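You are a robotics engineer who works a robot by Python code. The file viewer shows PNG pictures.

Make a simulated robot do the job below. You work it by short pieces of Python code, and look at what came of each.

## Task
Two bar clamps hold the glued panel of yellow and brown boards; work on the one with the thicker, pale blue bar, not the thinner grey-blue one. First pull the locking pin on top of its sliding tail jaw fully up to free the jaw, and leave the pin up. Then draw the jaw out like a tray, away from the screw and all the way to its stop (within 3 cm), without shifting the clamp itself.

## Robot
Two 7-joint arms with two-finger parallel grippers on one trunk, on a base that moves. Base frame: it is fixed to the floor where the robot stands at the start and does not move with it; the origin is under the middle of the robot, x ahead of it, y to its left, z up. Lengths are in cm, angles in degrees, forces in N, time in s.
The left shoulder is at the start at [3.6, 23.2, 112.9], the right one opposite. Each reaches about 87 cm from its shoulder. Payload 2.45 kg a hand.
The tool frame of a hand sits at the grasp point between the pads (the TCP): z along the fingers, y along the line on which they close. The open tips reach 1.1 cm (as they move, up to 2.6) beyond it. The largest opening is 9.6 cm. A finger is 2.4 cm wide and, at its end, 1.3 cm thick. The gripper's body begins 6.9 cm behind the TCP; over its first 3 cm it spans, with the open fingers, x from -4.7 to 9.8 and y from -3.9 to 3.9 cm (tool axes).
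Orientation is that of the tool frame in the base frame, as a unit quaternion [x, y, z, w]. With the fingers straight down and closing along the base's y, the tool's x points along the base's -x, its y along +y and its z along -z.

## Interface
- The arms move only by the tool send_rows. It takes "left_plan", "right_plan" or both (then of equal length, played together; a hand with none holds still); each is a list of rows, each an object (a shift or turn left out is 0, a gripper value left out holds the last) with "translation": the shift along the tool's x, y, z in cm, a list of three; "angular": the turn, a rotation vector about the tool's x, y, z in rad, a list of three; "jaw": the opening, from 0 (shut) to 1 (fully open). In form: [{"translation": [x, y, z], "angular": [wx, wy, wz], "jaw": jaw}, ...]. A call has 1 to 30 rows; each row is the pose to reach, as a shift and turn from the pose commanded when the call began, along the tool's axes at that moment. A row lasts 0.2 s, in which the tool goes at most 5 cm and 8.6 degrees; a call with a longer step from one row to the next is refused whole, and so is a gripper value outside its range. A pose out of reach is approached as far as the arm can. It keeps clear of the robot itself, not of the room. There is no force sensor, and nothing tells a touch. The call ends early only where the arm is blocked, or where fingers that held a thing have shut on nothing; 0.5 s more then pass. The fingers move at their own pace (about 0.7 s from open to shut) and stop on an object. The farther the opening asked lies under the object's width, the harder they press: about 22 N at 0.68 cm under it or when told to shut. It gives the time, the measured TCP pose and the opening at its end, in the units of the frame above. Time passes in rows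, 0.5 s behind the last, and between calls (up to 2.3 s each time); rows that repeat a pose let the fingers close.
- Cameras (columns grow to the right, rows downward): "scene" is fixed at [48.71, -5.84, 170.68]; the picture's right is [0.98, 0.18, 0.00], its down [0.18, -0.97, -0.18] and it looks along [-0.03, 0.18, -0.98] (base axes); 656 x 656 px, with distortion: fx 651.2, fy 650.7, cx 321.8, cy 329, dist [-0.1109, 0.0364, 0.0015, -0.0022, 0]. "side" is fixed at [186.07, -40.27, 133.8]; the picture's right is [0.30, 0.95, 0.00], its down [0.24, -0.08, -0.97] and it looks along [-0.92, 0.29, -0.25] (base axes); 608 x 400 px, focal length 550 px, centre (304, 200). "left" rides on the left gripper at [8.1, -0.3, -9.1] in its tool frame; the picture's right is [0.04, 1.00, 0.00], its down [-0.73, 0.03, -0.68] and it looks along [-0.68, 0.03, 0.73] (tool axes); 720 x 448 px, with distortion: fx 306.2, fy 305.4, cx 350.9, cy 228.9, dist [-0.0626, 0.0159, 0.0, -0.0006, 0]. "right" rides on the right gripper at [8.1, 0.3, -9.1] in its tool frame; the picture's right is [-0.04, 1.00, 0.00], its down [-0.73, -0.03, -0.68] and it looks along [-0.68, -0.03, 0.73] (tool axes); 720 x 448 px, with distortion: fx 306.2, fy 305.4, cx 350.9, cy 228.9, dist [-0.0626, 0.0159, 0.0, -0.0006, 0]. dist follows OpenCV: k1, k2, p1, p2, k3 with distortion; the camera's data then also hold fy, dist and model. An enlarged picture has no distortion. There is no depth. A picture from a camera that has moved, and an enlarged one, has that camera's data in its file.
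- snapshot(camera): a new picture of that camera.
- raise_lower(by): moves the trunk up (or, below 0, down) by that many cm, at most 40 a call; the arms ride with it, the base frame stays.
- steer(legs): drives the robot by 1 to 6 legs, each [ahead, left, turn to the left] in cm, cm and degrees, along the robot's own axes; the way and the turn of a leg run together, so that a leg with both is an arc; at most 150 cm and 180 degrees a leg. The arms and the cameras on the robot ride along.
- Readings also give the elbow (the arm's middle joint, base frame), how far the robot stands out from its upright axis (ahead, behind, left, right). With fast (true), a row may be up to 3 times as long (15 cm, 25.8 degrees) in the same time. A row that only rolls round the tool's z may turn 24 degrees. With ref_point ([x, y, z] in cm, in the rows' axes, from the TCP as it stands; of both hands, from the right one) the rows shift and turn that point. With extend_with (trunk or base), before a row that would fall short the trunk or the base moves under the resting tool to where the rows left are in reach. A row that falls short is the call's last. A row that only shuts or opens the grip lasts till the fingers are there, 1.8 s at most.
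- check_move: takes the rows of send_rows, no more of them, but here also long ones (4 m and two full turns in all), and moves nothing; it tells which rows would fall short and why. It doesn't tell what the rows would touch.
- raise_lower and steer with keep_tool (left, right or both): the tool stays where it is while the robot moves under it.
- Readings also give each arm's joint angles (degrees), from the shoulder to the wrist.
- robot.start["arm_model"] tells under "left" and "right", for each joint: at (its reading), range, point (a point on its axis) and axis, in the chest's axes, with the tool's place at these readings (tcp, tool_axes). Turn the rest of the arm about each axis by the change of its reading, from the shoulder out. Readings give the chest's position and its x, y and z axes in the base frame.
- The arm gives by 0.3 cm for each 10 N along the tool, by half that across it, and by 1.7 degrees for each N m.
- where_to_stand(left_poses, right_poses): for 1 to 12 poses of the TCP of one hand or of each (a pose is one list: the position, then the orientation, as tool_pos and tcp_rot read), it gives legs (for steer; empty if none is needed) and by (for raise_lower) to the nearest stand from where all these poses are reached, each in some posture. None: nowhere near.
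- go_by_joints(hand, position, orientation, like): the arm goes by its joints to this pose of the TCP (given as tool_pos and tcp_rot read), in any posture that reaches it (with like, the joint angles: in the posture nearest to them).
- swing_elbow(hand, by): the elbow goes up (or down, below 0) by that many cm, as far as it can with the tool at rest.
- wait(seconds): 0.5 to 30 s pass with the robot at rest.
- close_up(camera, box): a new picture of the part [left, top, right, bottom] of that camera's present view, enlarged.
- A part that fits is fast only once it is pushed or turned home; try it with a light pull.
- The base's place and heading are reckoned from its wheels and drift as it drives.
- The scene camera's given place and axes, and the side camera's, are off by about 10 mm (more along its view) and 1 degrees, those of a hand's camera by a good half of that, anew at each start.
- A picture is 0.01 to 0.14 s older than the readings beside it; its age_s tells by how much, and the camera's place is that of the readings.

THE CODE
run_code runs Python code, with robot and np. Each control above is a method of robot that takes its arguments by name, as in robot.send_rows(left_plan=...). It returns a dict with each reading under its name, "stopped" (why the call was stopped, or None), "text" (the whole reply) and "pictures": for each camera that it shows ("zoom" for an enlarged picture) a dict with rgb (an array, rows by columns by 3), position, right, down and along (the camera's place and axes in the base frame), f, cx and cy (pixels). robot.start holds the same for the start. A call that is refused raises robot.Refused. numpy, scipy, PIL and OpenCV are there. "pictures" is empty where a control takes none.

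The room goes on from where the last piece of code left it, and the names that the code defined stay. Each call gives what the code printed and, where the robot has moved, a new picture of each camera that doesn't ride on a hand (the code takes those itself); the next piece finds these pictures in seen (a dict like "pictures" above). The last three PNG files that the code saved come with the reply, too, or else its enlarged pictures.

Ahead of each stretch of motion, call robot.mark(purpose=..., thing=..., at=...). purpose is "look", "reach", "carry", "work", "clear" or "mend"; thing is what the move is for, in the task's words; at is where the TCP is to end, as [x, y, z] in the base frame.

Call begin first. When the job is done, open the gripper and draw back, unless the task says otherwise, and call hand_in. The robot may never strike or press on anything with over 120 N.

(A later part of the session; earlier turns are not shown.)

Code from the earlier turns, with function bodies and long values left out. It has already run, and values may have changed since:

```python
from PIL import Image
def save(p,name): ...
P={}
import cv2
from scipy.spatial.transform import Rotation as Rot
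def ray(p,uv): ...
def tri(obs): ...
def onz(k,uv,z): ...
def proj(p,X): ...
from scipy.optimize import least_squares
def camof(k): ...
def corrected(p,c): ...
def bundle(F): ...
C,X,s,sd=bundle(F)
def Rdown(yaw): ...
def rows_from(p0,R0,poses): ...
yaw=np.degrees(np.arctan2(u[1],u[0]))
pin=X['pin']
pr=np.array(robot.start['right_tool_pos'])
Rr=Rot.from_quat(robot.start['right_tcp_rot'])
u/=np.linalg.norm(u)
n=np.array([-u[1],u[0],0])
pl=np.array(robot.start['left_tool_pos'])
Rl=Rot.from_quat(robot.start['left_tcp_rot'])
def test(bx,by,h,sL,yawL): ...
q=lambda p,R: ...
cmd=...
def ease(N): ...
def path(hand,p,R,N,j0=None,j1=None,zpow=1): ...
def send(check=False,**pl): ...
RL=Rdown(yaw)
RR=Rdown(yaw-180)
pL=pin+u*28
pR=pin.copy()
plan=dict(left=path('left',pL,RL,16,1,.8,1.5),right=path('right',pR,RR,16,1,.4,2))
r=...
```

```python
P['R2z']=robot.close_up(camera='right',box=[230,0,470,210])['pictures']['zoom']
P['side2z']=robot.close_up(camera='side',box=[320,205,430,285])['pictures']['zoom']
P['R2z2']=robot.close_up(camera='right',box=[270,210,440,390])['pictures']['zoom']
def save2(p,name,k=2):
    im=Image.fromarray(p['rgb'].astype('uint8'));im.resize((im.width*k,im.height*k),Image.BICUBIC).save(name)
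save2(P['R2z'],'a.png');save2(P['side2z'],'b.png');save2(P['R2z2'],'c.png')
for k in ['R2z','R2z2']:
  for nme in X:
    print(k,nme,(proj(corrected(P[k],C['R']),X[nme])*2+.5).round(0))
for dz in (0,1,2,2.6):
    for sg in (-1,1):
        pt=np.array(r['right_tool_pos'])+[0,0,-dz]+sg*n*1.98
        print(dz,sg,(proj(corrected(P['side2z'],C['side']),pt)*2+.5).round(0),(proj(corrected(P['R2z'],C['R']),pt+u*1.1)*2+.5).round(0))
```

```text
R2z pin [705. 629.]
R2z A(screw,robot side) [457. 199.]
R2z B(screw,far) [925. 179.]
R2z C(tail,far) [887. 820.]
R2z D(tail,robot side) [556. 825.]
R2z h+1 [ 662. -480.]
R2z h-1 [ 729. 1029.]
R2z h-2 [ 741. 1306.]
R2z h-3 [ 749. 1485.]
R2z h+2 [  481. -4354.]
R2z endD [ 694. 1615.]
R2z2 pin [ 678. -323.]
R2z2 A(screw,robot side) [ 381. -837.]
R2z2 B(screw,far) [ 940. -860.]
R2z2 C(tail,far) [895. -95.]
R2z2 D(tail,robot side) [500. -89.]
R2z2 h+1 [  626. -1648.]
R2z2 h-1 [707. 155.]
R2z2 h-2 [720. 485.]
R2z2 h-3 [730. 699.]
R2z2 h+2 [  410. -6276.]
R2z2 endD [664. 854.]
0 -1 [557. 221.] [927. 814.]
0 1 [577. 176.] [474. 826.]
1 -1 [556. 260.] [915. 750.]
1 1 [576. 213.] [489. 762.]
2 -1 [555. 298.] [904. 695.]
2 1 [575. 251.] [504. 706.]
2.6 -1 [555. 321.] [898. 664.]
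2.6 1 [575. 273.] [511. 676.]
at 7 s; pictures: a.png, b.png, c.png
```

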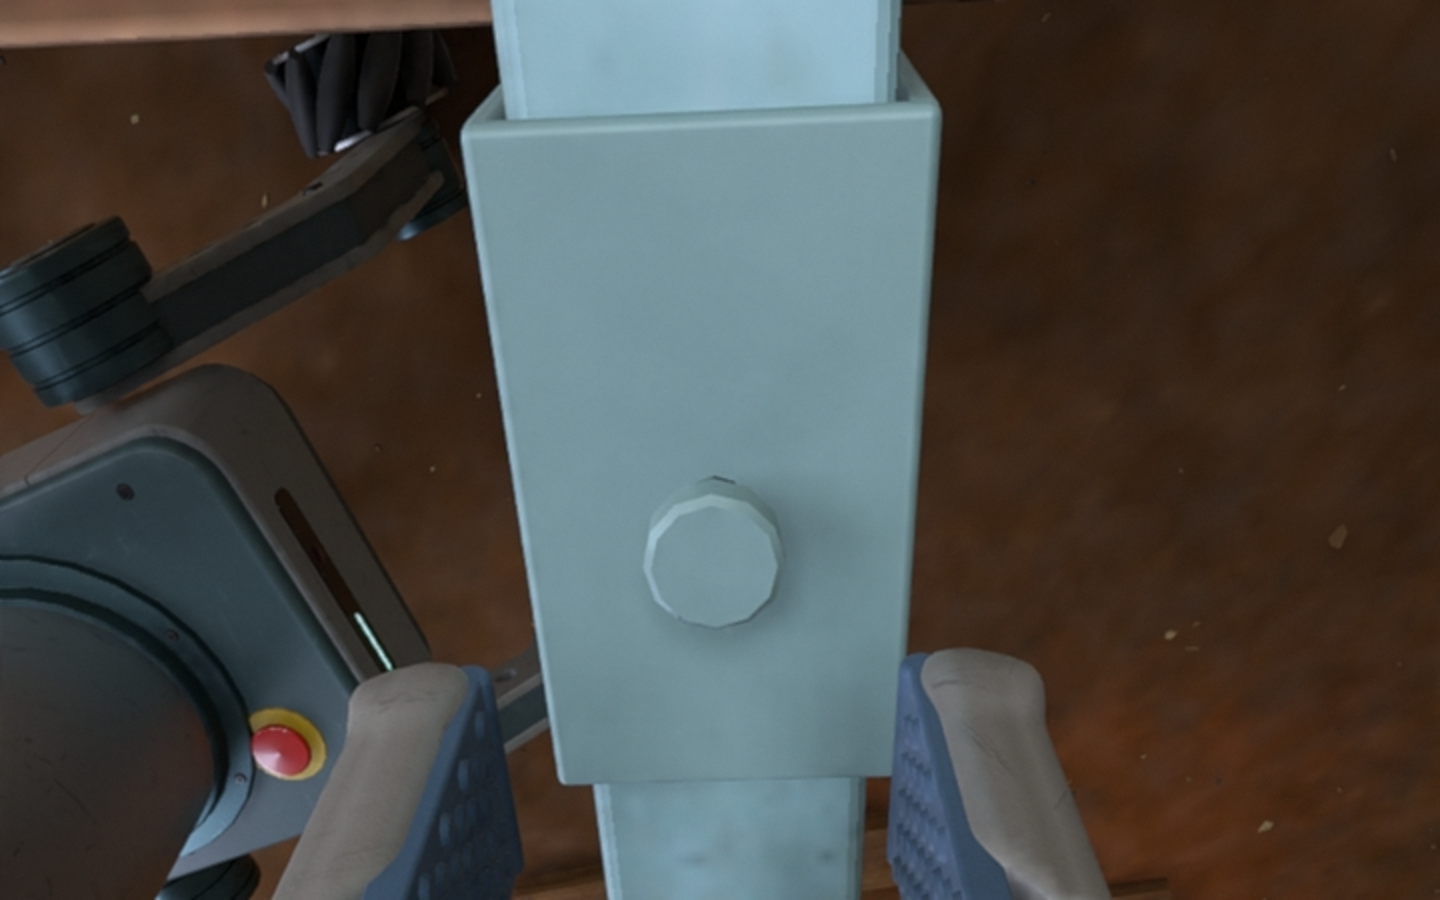

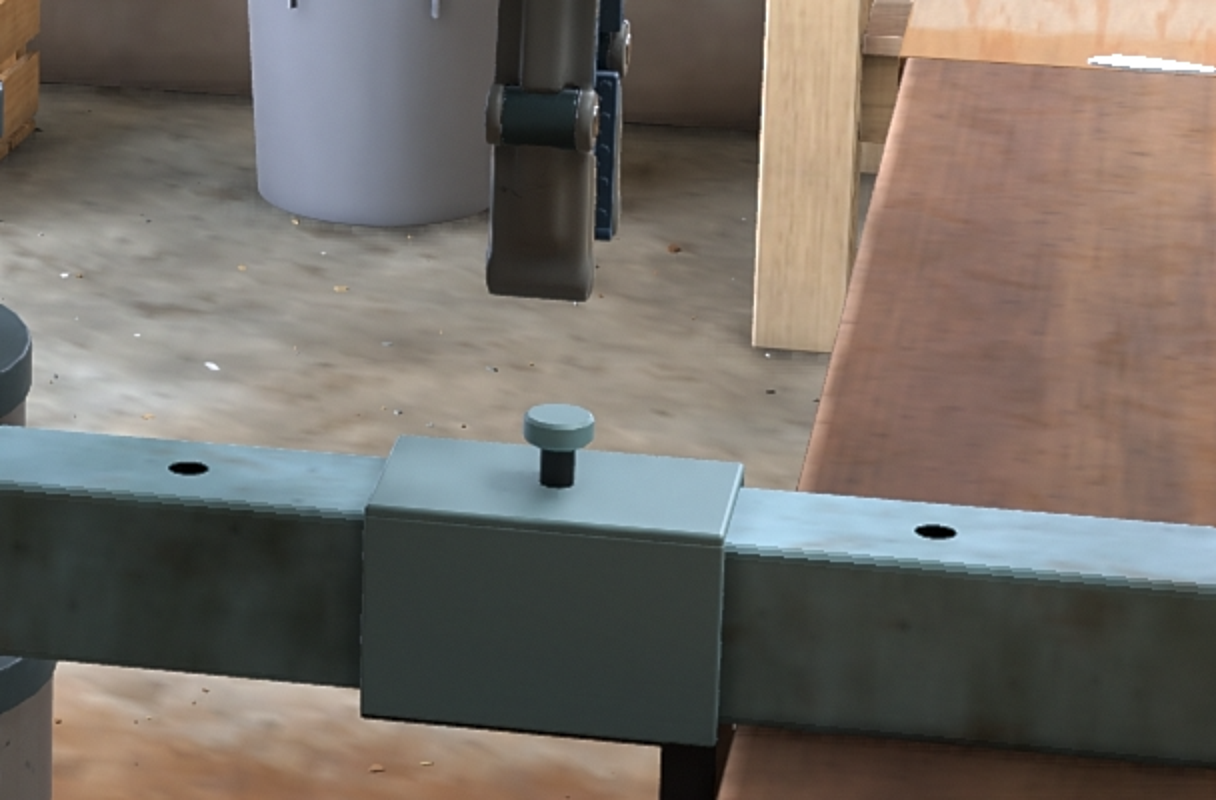

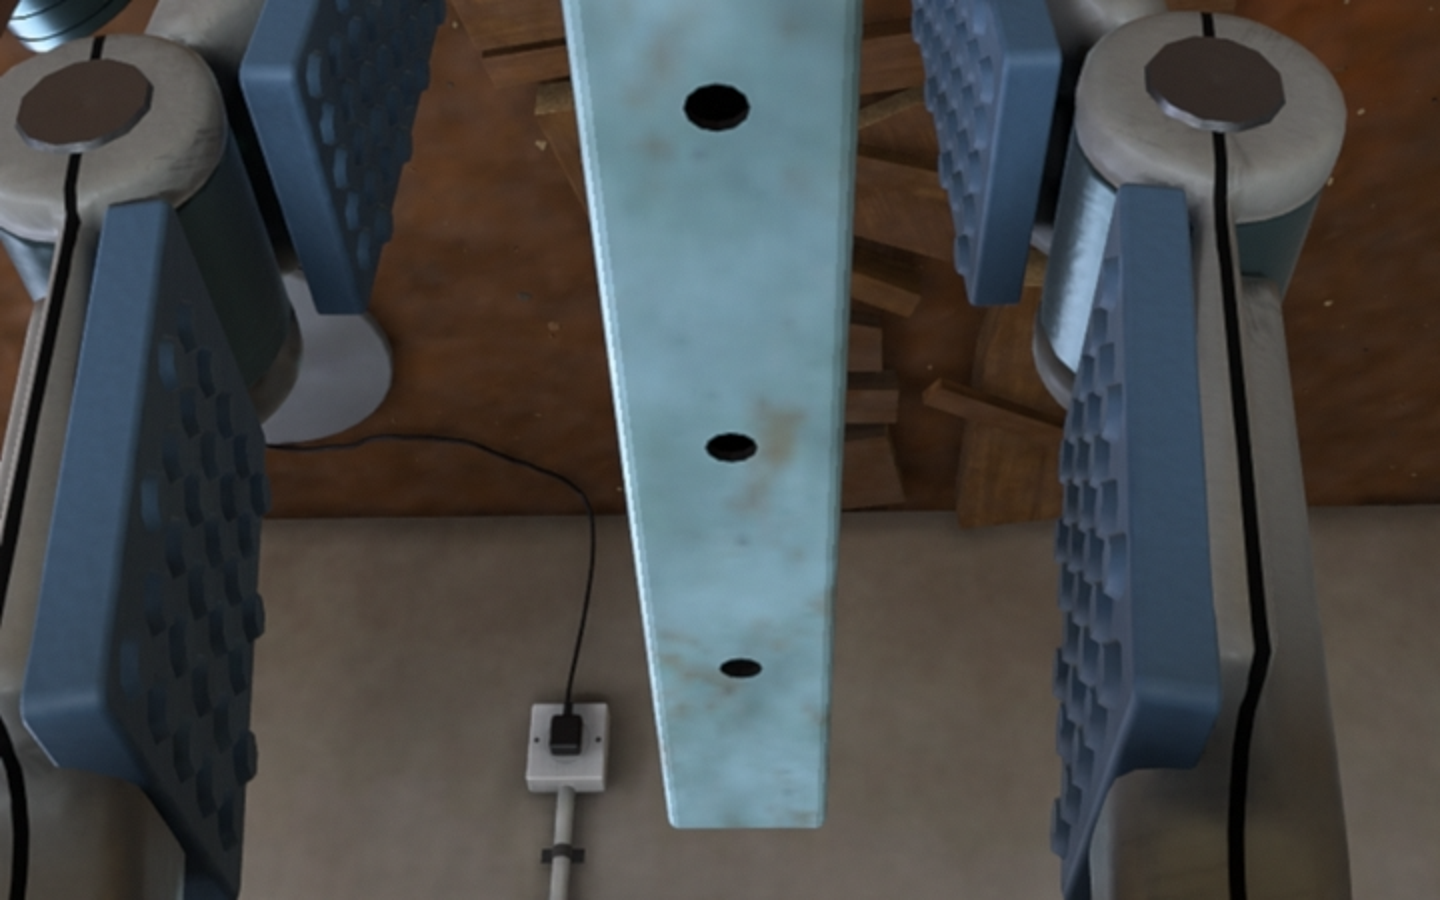

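```python
h=lambda x,y:((x-.5)/2,(y-.5)/2)
obs=[('R2z','pin',h(714,566)),('R2z','A(screw,robot side)',h(465,134)),('R2z','B(screw,far)',h(939,113)),('R2z','C(tail,far)',h(899,775)),('R2z','D(tail,robot side)',h(560,784)),('R2z2','h-1',h(716.5,107)),('R2z2','h-2',h(731,447)),('R2z2','h-3',h(740.5,668)),('R2z2','endD',h(672,828))]
def pnp(obs,c0):
    f=lambda c:np.concatenate([proj(corrected(P[k],c),X[m] if isinstance(m,str) else m)-uv for k,m,uv in obs])
    s=least_squares(f,c0);print('res',s.fun.round(1));return s.x
cR2=pnp(obs,C['R'])
Qw=corrected(P['R2z'],cR2);Qr=corrected(P['R2z'],C['R'])
d=Qw['position']-Qr['position'];print('cam world - cam robot (u,n,z)',d@u,d@n,d[2],np.degrees(cR2[3:]-C['R'][3:]))
Mw=np.array([Qw['right'],Qw['down'],Qw['along']]).T;Mr=np.array([Qr['right'],Qr['down'],Qr['along']]).T
print('world rot',np.degrees(Rot.from_matrix(Mw@Mr.T).as_rotvec()))
S=corrected(P['side2z'],C['side'])
loc=lambda p:np.array([(p-pin)@u,(p-pin)@n,p[2]]).round(2)
t=tri([(Qw,h(487,669)),(S,h(598,240))]);print('far pad tip corner',loc(t[0]),t[1])
zt=t[0][2]
print('pads',loc(onz(Qw,h(488,670),zt)),loc(onz(Qw,h(902,657),zt)))
def onn(p,uv,nn):
    o,d=ray(p,uv);return o+d*(nn-(o-pin)@n)/(d@n)
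print('near finger outer tip',loc(onn(S,h(487,294),-3.0)),loc(onn(S,h(588,301),-3.0)))
print('pin: top',loc(onn(S,h(559,415),0)),'head sides',loc(onn(S,h(524,416),0)),loc(onn(S,h(595,418),0)),'under',loc(onn(S,h(556,451),-.85)),'base',loc(onn(S,h(557,483),0)))
print('jaw bottom',loc(onn(S,h(362,715),-2.7)),'bar bottom',loc(onn(S,h(800,731),-2.35)))
print('tcp',loc(np.array(r['right_tool_pos'])))
QL=corrected(P['L2'],C['L'])
print('left bar edges',[ (loc(onz(QL,a,85.6)),loc(onz(QL,b,85.6))) for a,b in [((311,10),(415,10)),((318,150),(395,150)),((326,320),(375,320))]])
print('left pads',loc(onz(QL,(257,188),92.65-1.8)),loc(onz(QL,(459,193),92.65-1.8)),loc(np.array(r['left_tool_pos'])))
P['L2z']=robot.close_up(camera='left',box=[200,60,520,260])['pictures']['zoom'];save2(P['L2z'],'a.png')
P['side2zL']=robot.close_up(camera='side',box=[430,210,550,300])['pictures']['zoom'];save2(P['side2zL'],'b.png')
```

```text
res [ 0.8  2.5  0.3 -0.4 -1.3 -1.1 -1.3 -0.7  2.3 -1.9  0.2  1.  -0.8  0.8
 -0.7  0.1  0.6 -0.4]
cam world - cam robot (u,n,z) -0.5263430163790429 0.12701677703062067 0.42089444832812717 [-0.15122679 -0.12264767  0.15186848]
world rot [-0.13447787  0.07162985 -0.19432144]
far pad tip corner [ 0.72  2.24 91.71] [0.14, 0.14]
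pads [ 0.87  2.2  91.71] [ 0.86 -1.91 91.71]
near finger outer tip [-1.51 -3.   91.85] [ 0.98 -3.   91.86]
pin: top [-1.000e-02 -0.000e+00  8.779e+01] head sides [-0.9  0.  87.7] [ 0.9  -0.   87.79] under [ 4.000e-02 -8.500e-01  8.713e+01] base [-1.000e-02  0.000e+00  8.597e+01]
jaw bottom [-4.47 -2.7  80.32] bar bottom [ 6.49 -2.35 80.8 ]
tcp [ 7.000e-02 -8.000e-02  9.356e+01]
left bar edges [(array([21.48, -2.05, 85.6 ]), array([21.33,  2.45, 85.6 ])), (array([28.23, -2.  , 85.6 ]), array([28.1 ,  2.39, 85.6 ])), (array([46.5 , -2.02, 85.6 ]), array([46.41,  2.78, 85.6 ]))]
left pads [27.24 -4.15 90.85] [27.28  4.46 90.85] [ 2.810e+01 -2.000e-02  9.265e+01]
at 7 s; pictures: a.png, b.png
```

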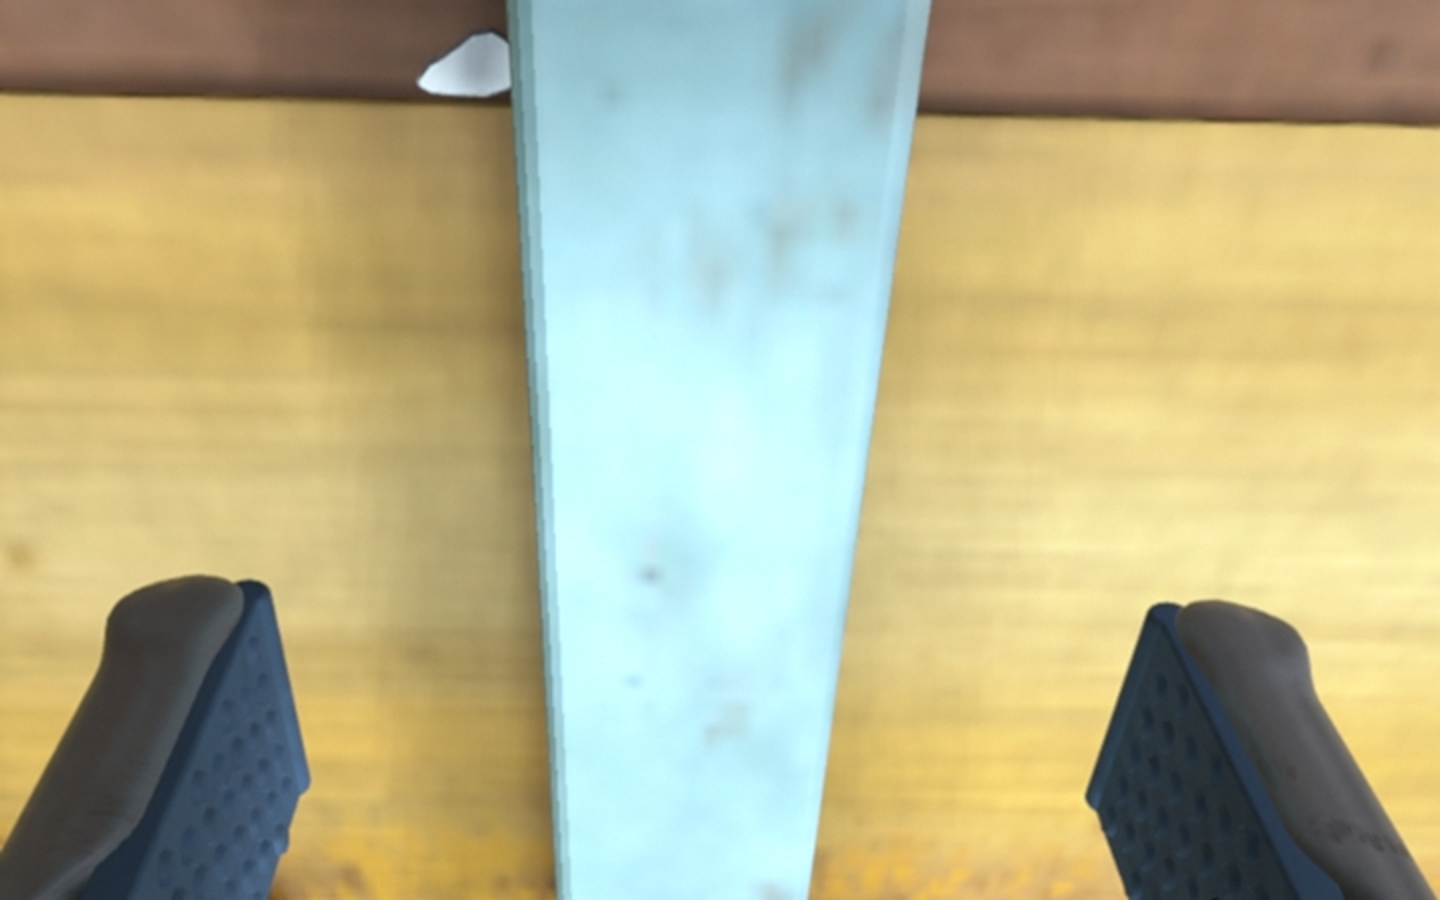

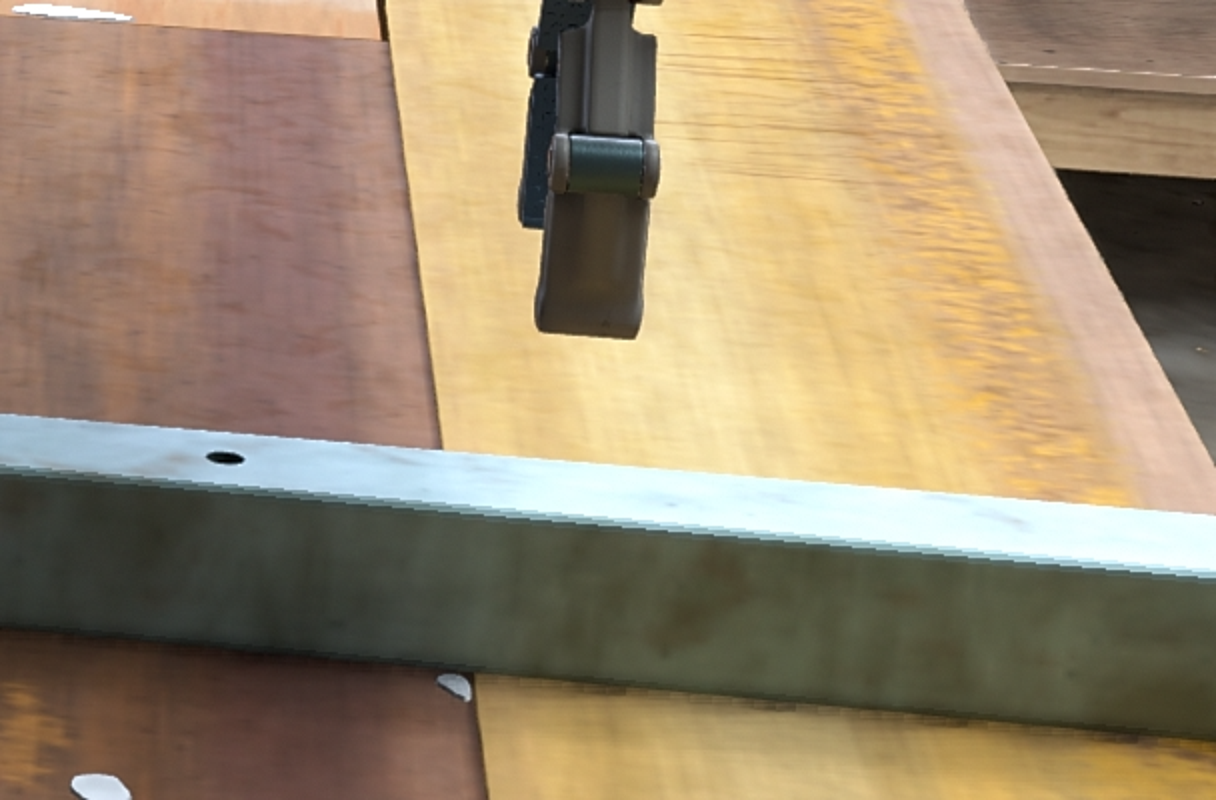

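```python
SL=corrected(P['side2zL'],C['side']);tl=loc(onn(SL,h(590,336),-4.9));print('left tip',tl)
gL=pL+n*0.05;gL[2]=83.7
gR=pR+u*0.27-n*0.14;gR[2]=88.35
assert tl[2]>90.9
plan=dict(left=path('left',gL,RL,6,.8,.7)+[(gL,RL,0.0)],right=path('right',gR,RR,6,.4,.34)+[(gR,RR,0.0)])
if send(check=True,**plan):
    robot.mark(purpose='reach',thing='locking pin (right hand) and pale blue bar (left hand, to steady the clamp)',at=[float(a) for a in gR])
    r=send(**plan)
    P['R3z']=robot.close_up(camera='right',box=[230,30,470,260])['pictures']['zoom']
    P['side3z']=robot.close_up(camera='side',box=[320,205,430,285])['pictures']['zoom']
    P['L3']=robot.snapshot(camera='left')['pictures']['left']
    save2(P['R3z'],'a.png');save2(P['side3z'],'b.png');save(P['L3'],'c.png')
```

```text
left tip [27.79 -4.9  91.4 ]
every row is in reach
stopped None t 9.4
left [79.97, 37.92, 83.84] err [-0.01  0.05  0.14] rot [-0.01  0.26  0.13] open 4.62 [84.2, 57.8, -87.3, 79.6, 85.5, -82.9, 92.8]
right [65.94, 14.14, 88.66] err [0.1  0.12 0.31] rot [-0.14 -0.21 -0.03] open 1.81 [105.9, -11.3, -110.6, 71.6, -71.7, 72.4, 7.1]
at 9 s; pictures: scene, side, a.png, b.png, c.png
```

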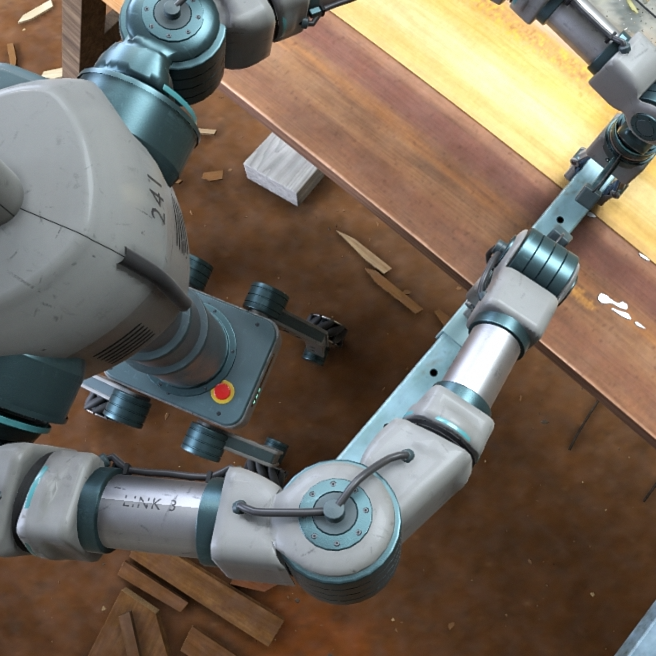

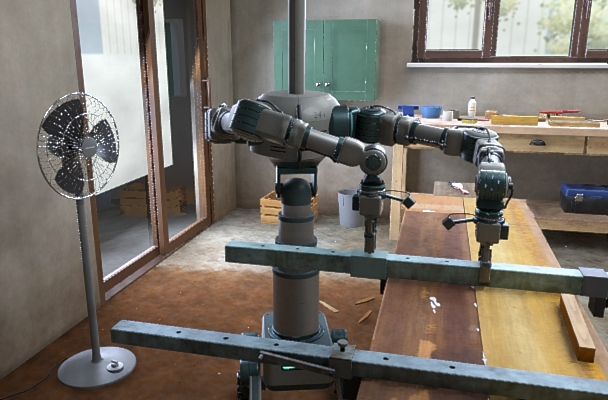

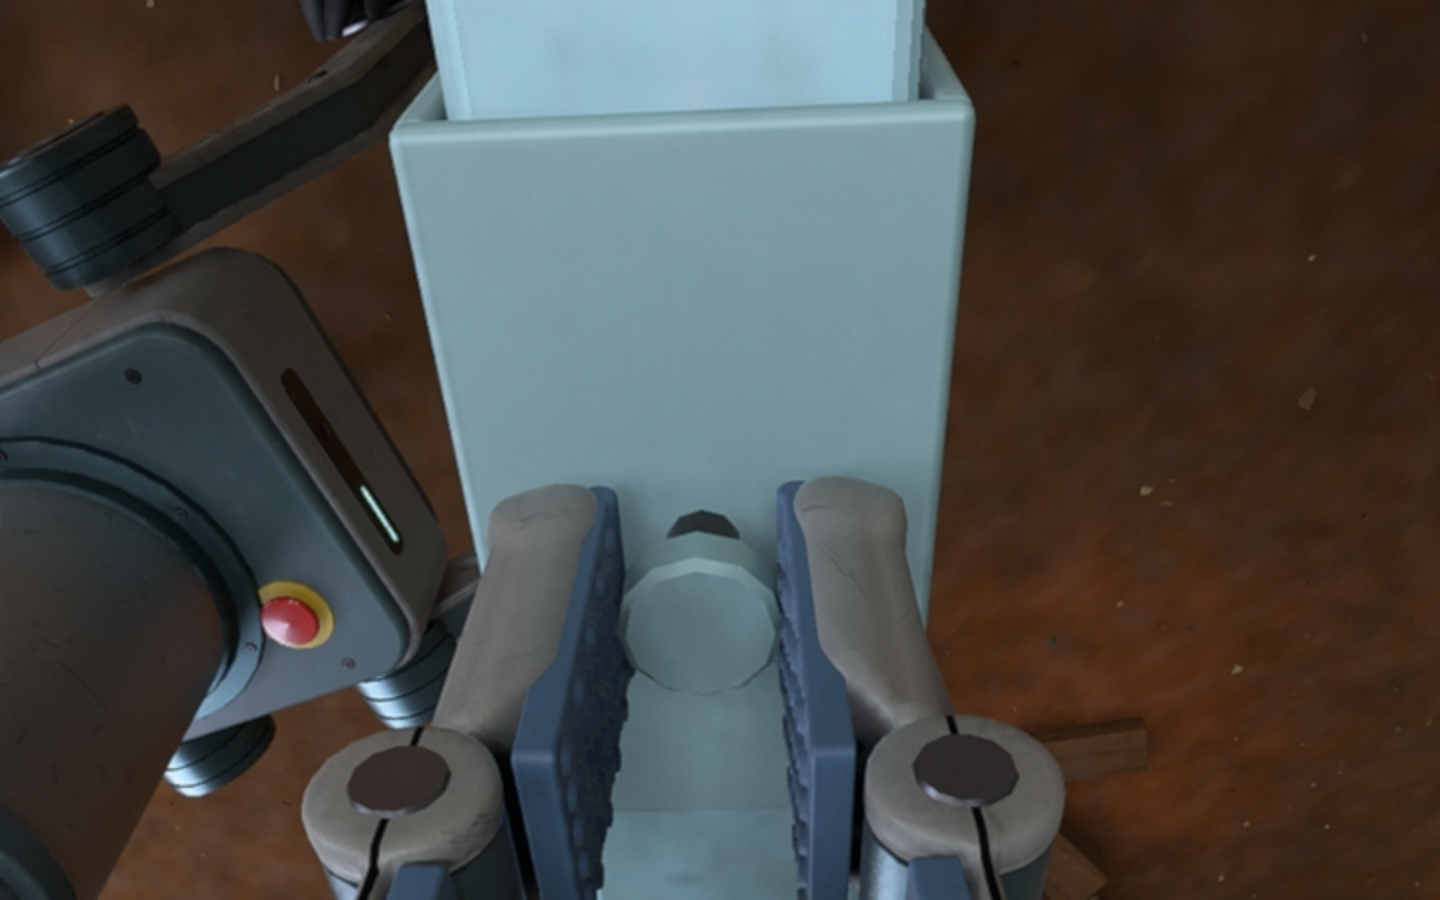

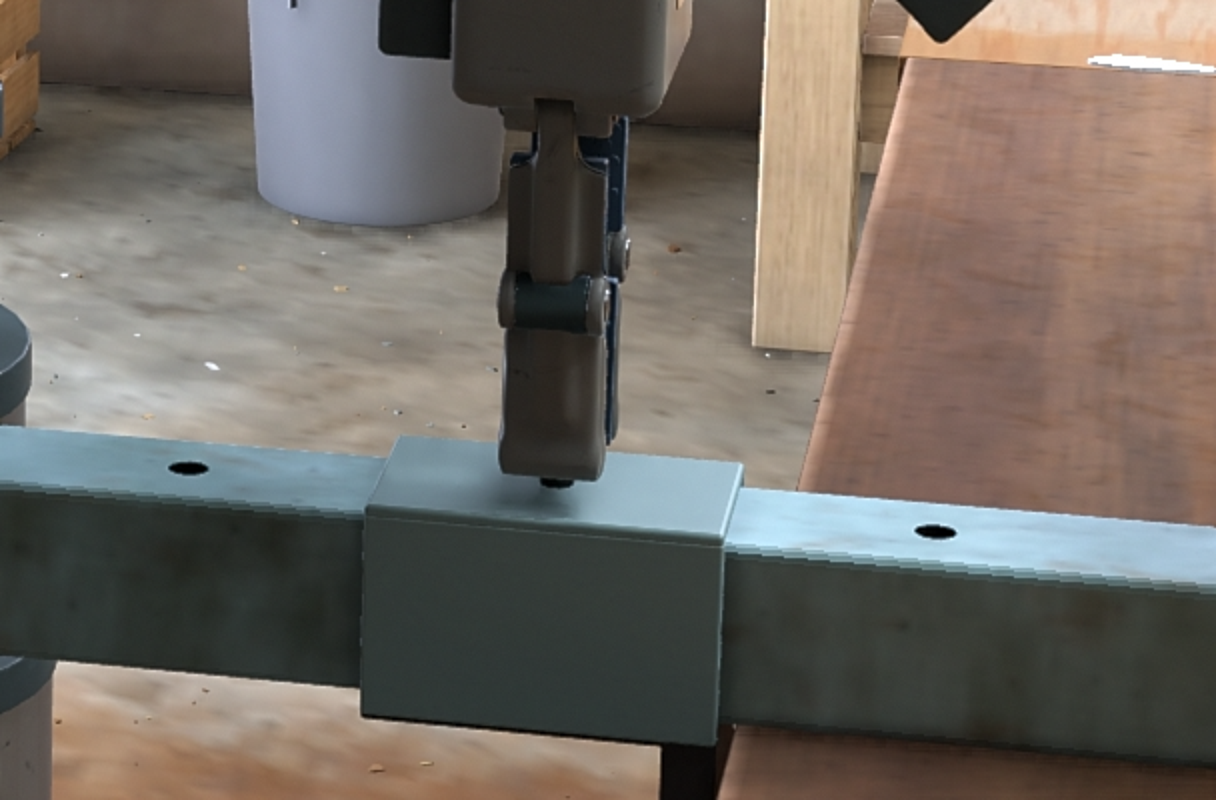

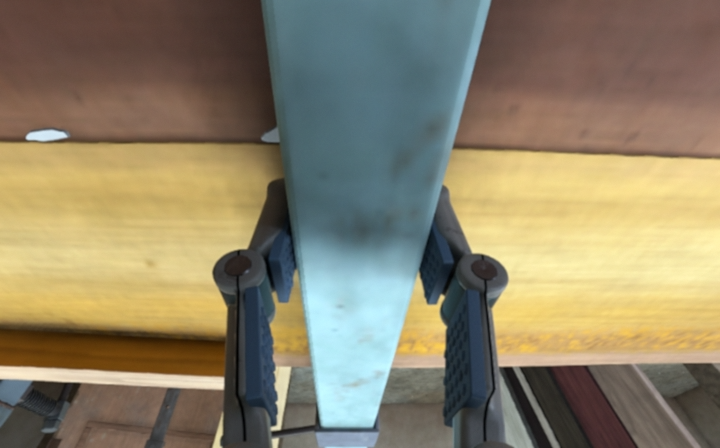

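```python
def lookpin(tag):
    P['R'+tag]=robot.close_up(camera='right',box=[230,30,470,260])['pictures']['zoom']
    P['side'+tag]=robot.close_up(camera='side',box=[320,205,430,285])['pictures']['zoom']
    save2(P['R'+tag],'a.png');save2(P['side'+tag],'b.png')
g=gR+[0,0,1.6]
robot.mark(purpose='work',thing='locking pin',at=[float(a) for a in g])
r=send(right=path('right',g,RR,5))
lookpin('4z')
```

```text
stopped None t 10.6
left [79.97, 37.92, 83.84] err [-0.01  0.05  0.14] rot [-0.11  0.2  -0.13] open 4.62 [83.9, 57.6, -87.4, 79.3, 85.5, -82.5, 92.8]
right [65.86, 14.06, 90.01] err [0.02 0.04 0.06] rot [-0.1  -0.06 -0.03] open 1.81 [107.3, -11.1, -110.4, 71.7, -70.3, 72.9, 6.7]
at 11 s; pictures: scene, side, a.png, b.png
```

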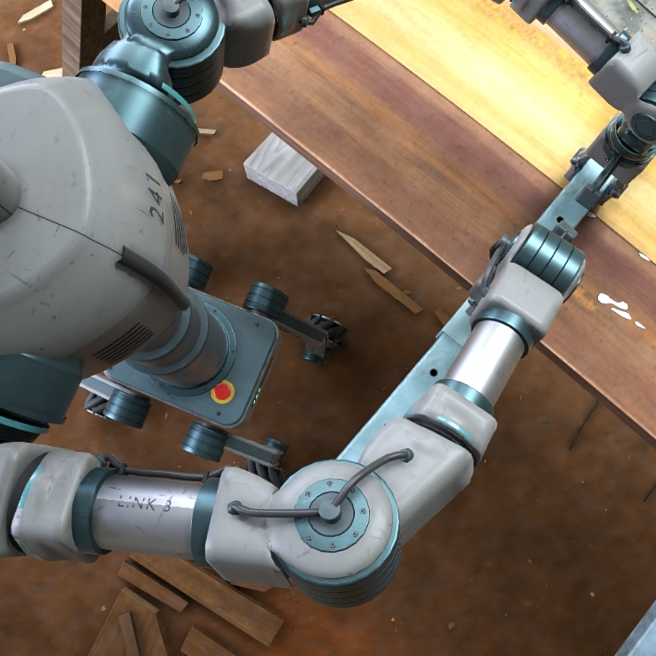

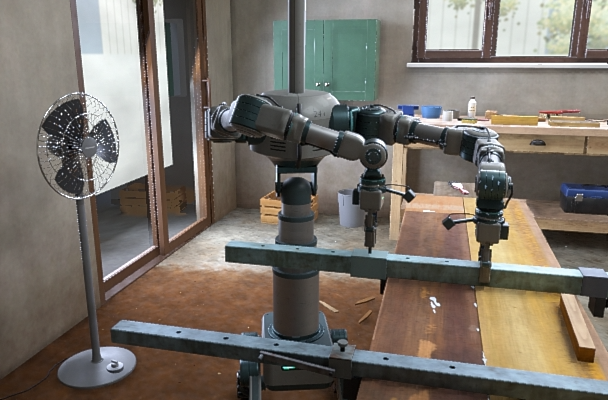

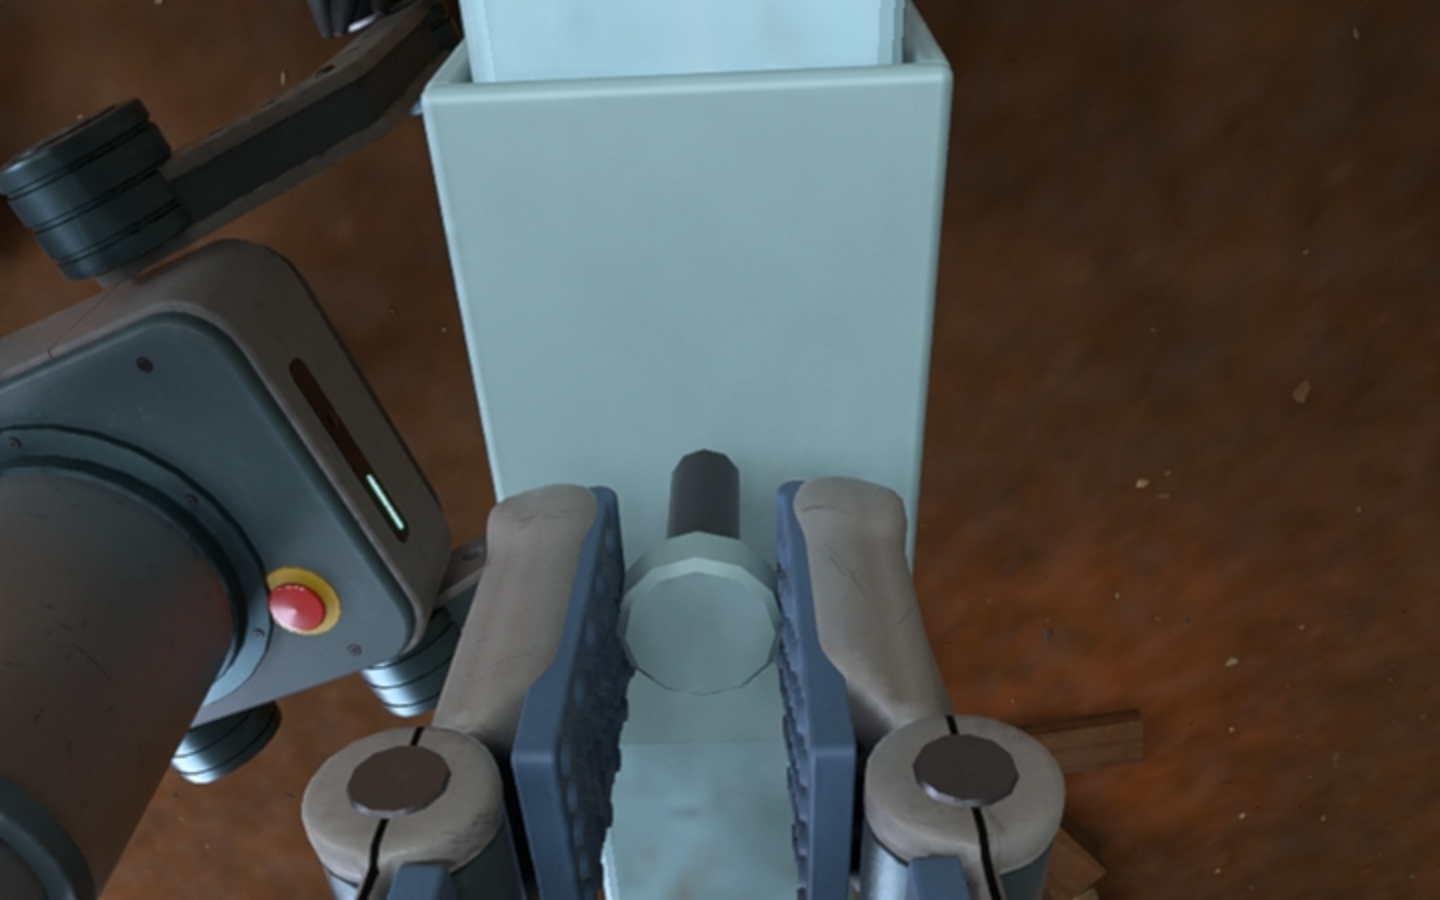

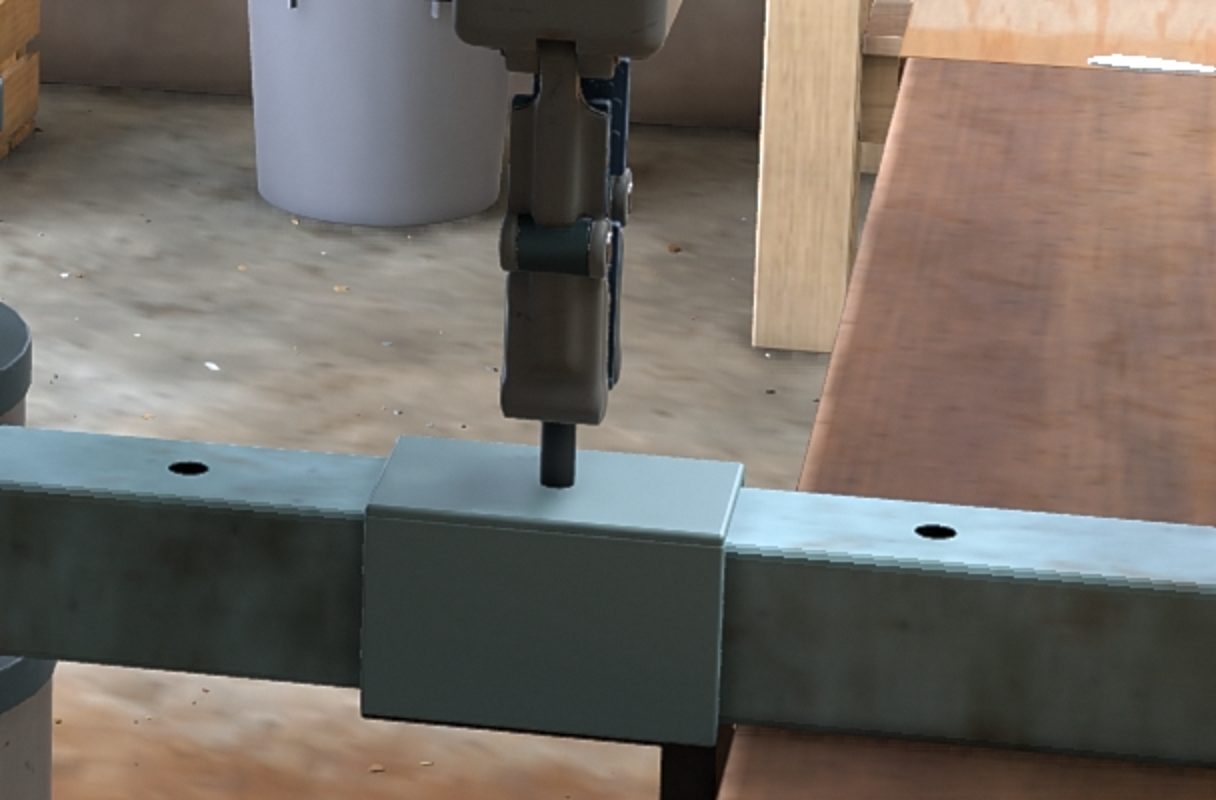

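```python
def track(a,b,box,m=60):
    x0,y0,x1,y1=box
    A=cv2.cvtColor(a['rgb'].astype('uint8'),cv2.COLOR_RGB2GRAY);B=cv2.cvtColor(b['rgb'].astype('uint8'),cv2.COLOR_RGB2GRAY)
    X0,Y0=max(0,x0-m),max(0,y0-m)
    R=cv2.matchTemplate(B[Y0:y1+m,X0:x1+m],A[y0:y1,x0:x1],cv2.TM_CCOEFF_NORMED)
    _,v,_,(x,y)=cv2.minMaxLoc(R);dx=dy=0
    if 0<x<R.shape[1]-1:dx=.5*(R[y,x-1]-R[y,x+1])/(R[y,x-1]-2*v+R[y,x+1])
    if 0<y<R.shape[0]-1:dy=.5*(R[y-1,x]-R[y+1,x])/(R[y-1,x]-2*v+R[y+1,x])
    return np.array([X0+x+dx-x0,Y0+y+dy-y0,v]).round(2)
def pinstate(tag):
    k=track(P['R3z'],P['R'+tag],(318,272,384,352),30)
    j=track(P['side3z'],P['side'+tag],(170,240,380,380),15)
    f=track(P['side3z'],P['side'+tag],(253,135,300,225),135)
    print('knob',k,'jaw',j,'finger rise cm',round(-f[1]/19.0,2),f)
    return k,j,f
pinstate('4z')
for i in range(3):
    g=g+[0,0,0.8]
    robot.mark(purpose='work',thing='locking pin',at=[float(a) for a in g])
    r=send(right=path('right',g,RR,3))
    lookpin('5z');k,j,f=pinstate('5z')
    if r['stopped'] or r['right_tool_pos'][2]-g[2]<-0.1 or abs(k[1])>2 or abs(j[1])>1.5:break
print('commanded rise',g[2]-gR[2])
```

```text
knob [-0.09 -0.02  0.98] jaw [ 0.07 -0.01  0.98] finger rise cm 1.52 [  1.28 -28.84   0.98]
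stopped None t 11.4
left [79.97, 37.92, 83.84] err [-0.01  0.05  0.14] rot [ 0.04  0.16 -0.13] open 4.62 [83.9, 57.7, -87.4, 79.3, 85.5, -82.4, 92.8]
right [65.92, 14.06, 90.79] err [0.08 0.04 0.04] rot [-0.1  -0.06 -0.03] open 1.81 [108.0, -11.0, -109.8, 71.7, -69.9, 73.6, 6.7]
knob [-0.07 -0.    0.97] jaw [ 0.07 -0.    0.98] finger rise cm 2.27 [  1.89 -43.11   0.97]
stopped None t 12.3
left [79.97, 37.92, 83.84] err [-0.01  0.05  0.14] rot [-0.07  0.36 -0.13] open 4.62 [83.9, 57.8, -87.4, 79.7, 85.6, -82.6, 93.0]
right [65.74, 13.97, 91.08] err [-0.1  -0.05 -0.47] rot [-0.04 -0.16 -0.03] open 1.81 [108.2, -10.7, -109.7, 72.4, -69.9, 73.6, 7.0]
knob [-0.04 -1.84  0.96] jaw [-1.13 -0.12  0.97] finger rise cm 2.4 [  0.24 -45.53   0.98]
commanded rise 3.1999999999999886
at 12 s; pictures: scene, side, a.png, b.png
```

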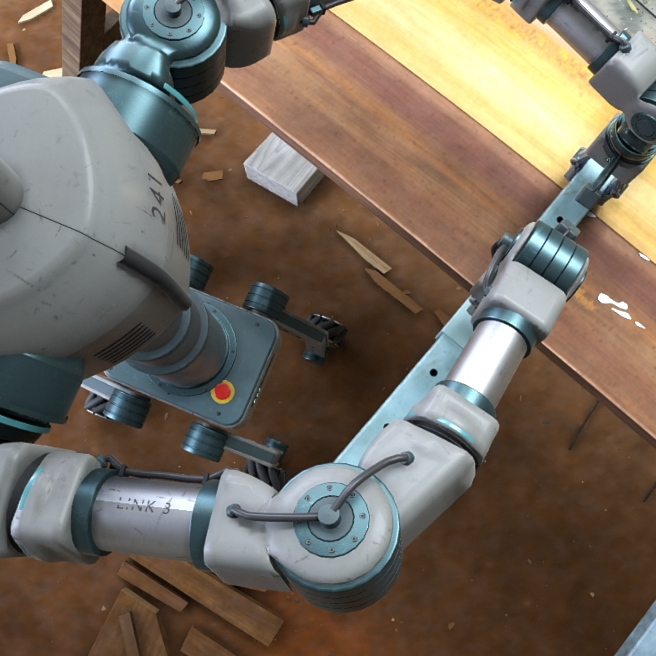

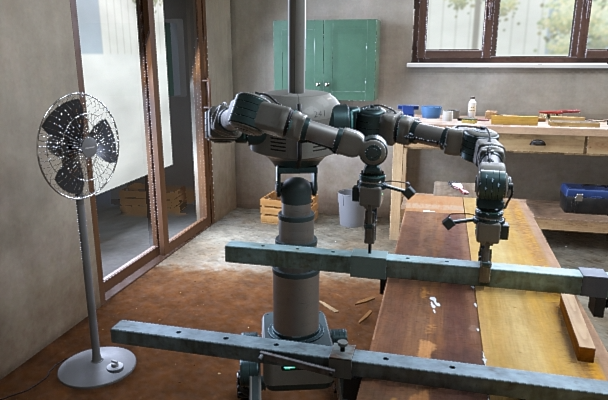

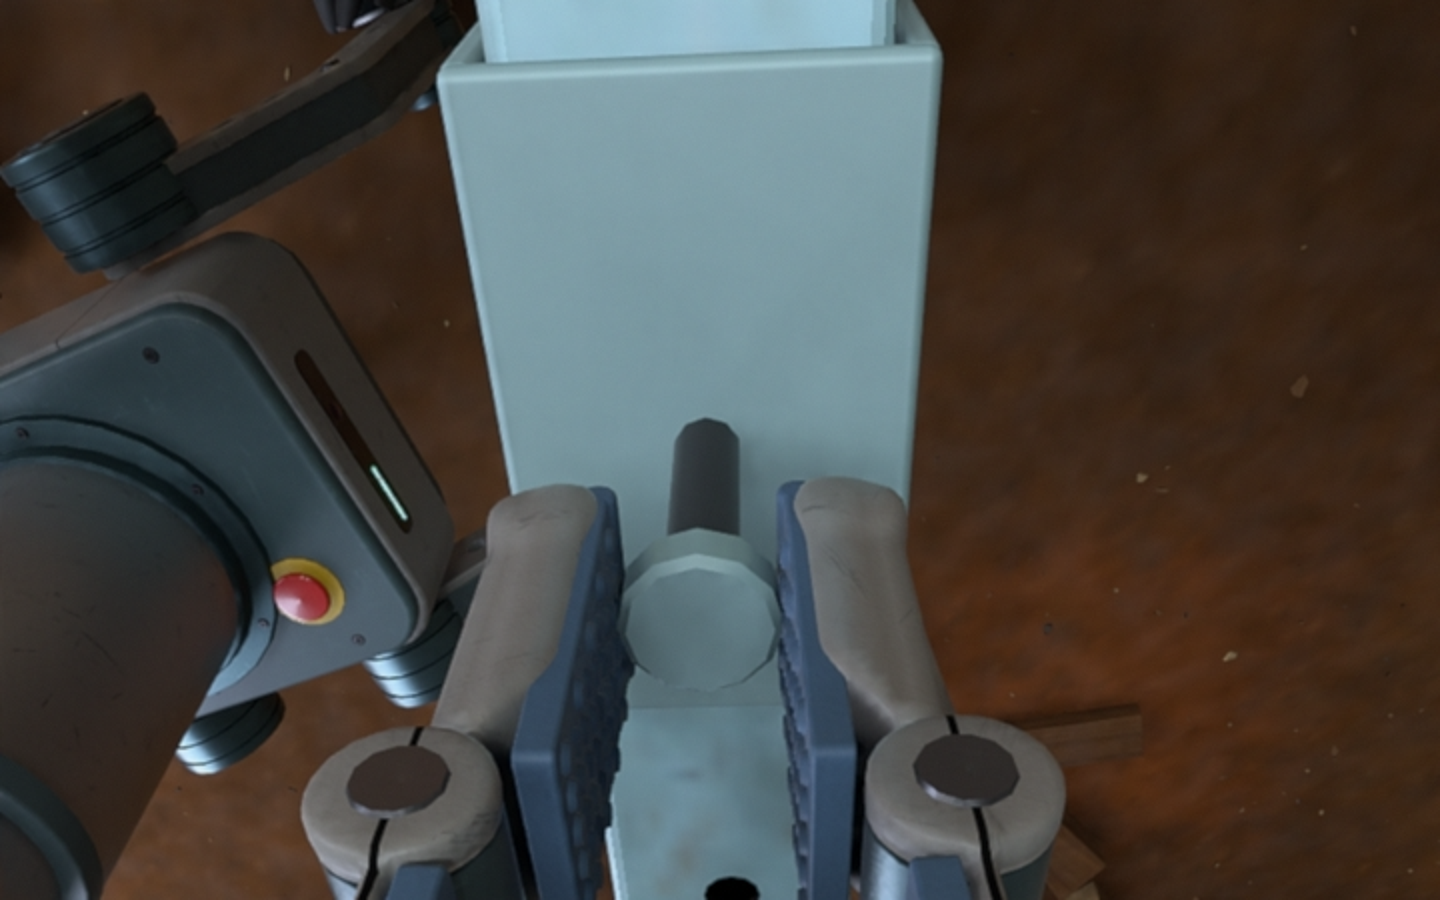

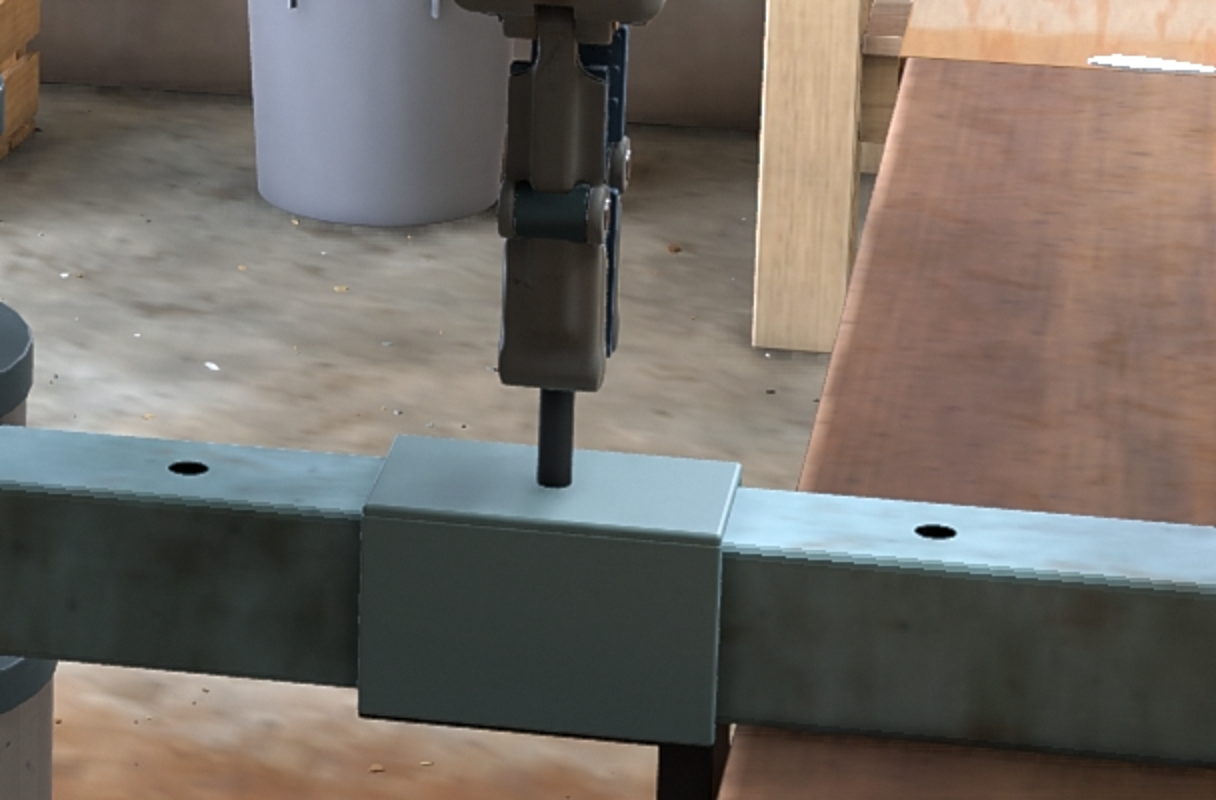

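```python
jR=gR.copy();jR[2]=84.7
plan=[(g,RR,0.8)]+path('right',jR,RR,5,.8,.8)+[(jR,RR,0.50)]
robot.mark(purpose='reach',thing='sliding tail jaw',at=[float(a) for a in jR])
r=send(right=plan)
P['R6']=robot.snapshot(camera='right')['pictures']['right']
P['side6']=robot.close_up(camera='side',box=[320,205,430,285])['pictures']['zoom']
P['side6w']=robot.close_up(camera='side',box=[210,190,430,310])['pictures']['zoom']
save2(P['R6'],'a.png');save2(P['side6'],'b.png')
send(check=True,right=path('right',jR-u*35,RR,20))
```

```text
stopped None t 15.2
left [79.95, 37.94, 83.83] err [-0.03  0.07  0.13] rot [ 0.04  0.16 -0.13] open 4.62 [83.8, 57.7, -87.4, 79.3, 85.6, -82.4, 92.8]
right [65.85, 14.09, 84.83] err [0.01 0.07 0.13] rot [0.04 0.16 0.03] open 5.51 [102.1, -12.1, -113.6, 70.5, -73.7, 68.9, 7.2]
every row is in reach
at 15 s; pictures: scene, side, a.png, b.png
```

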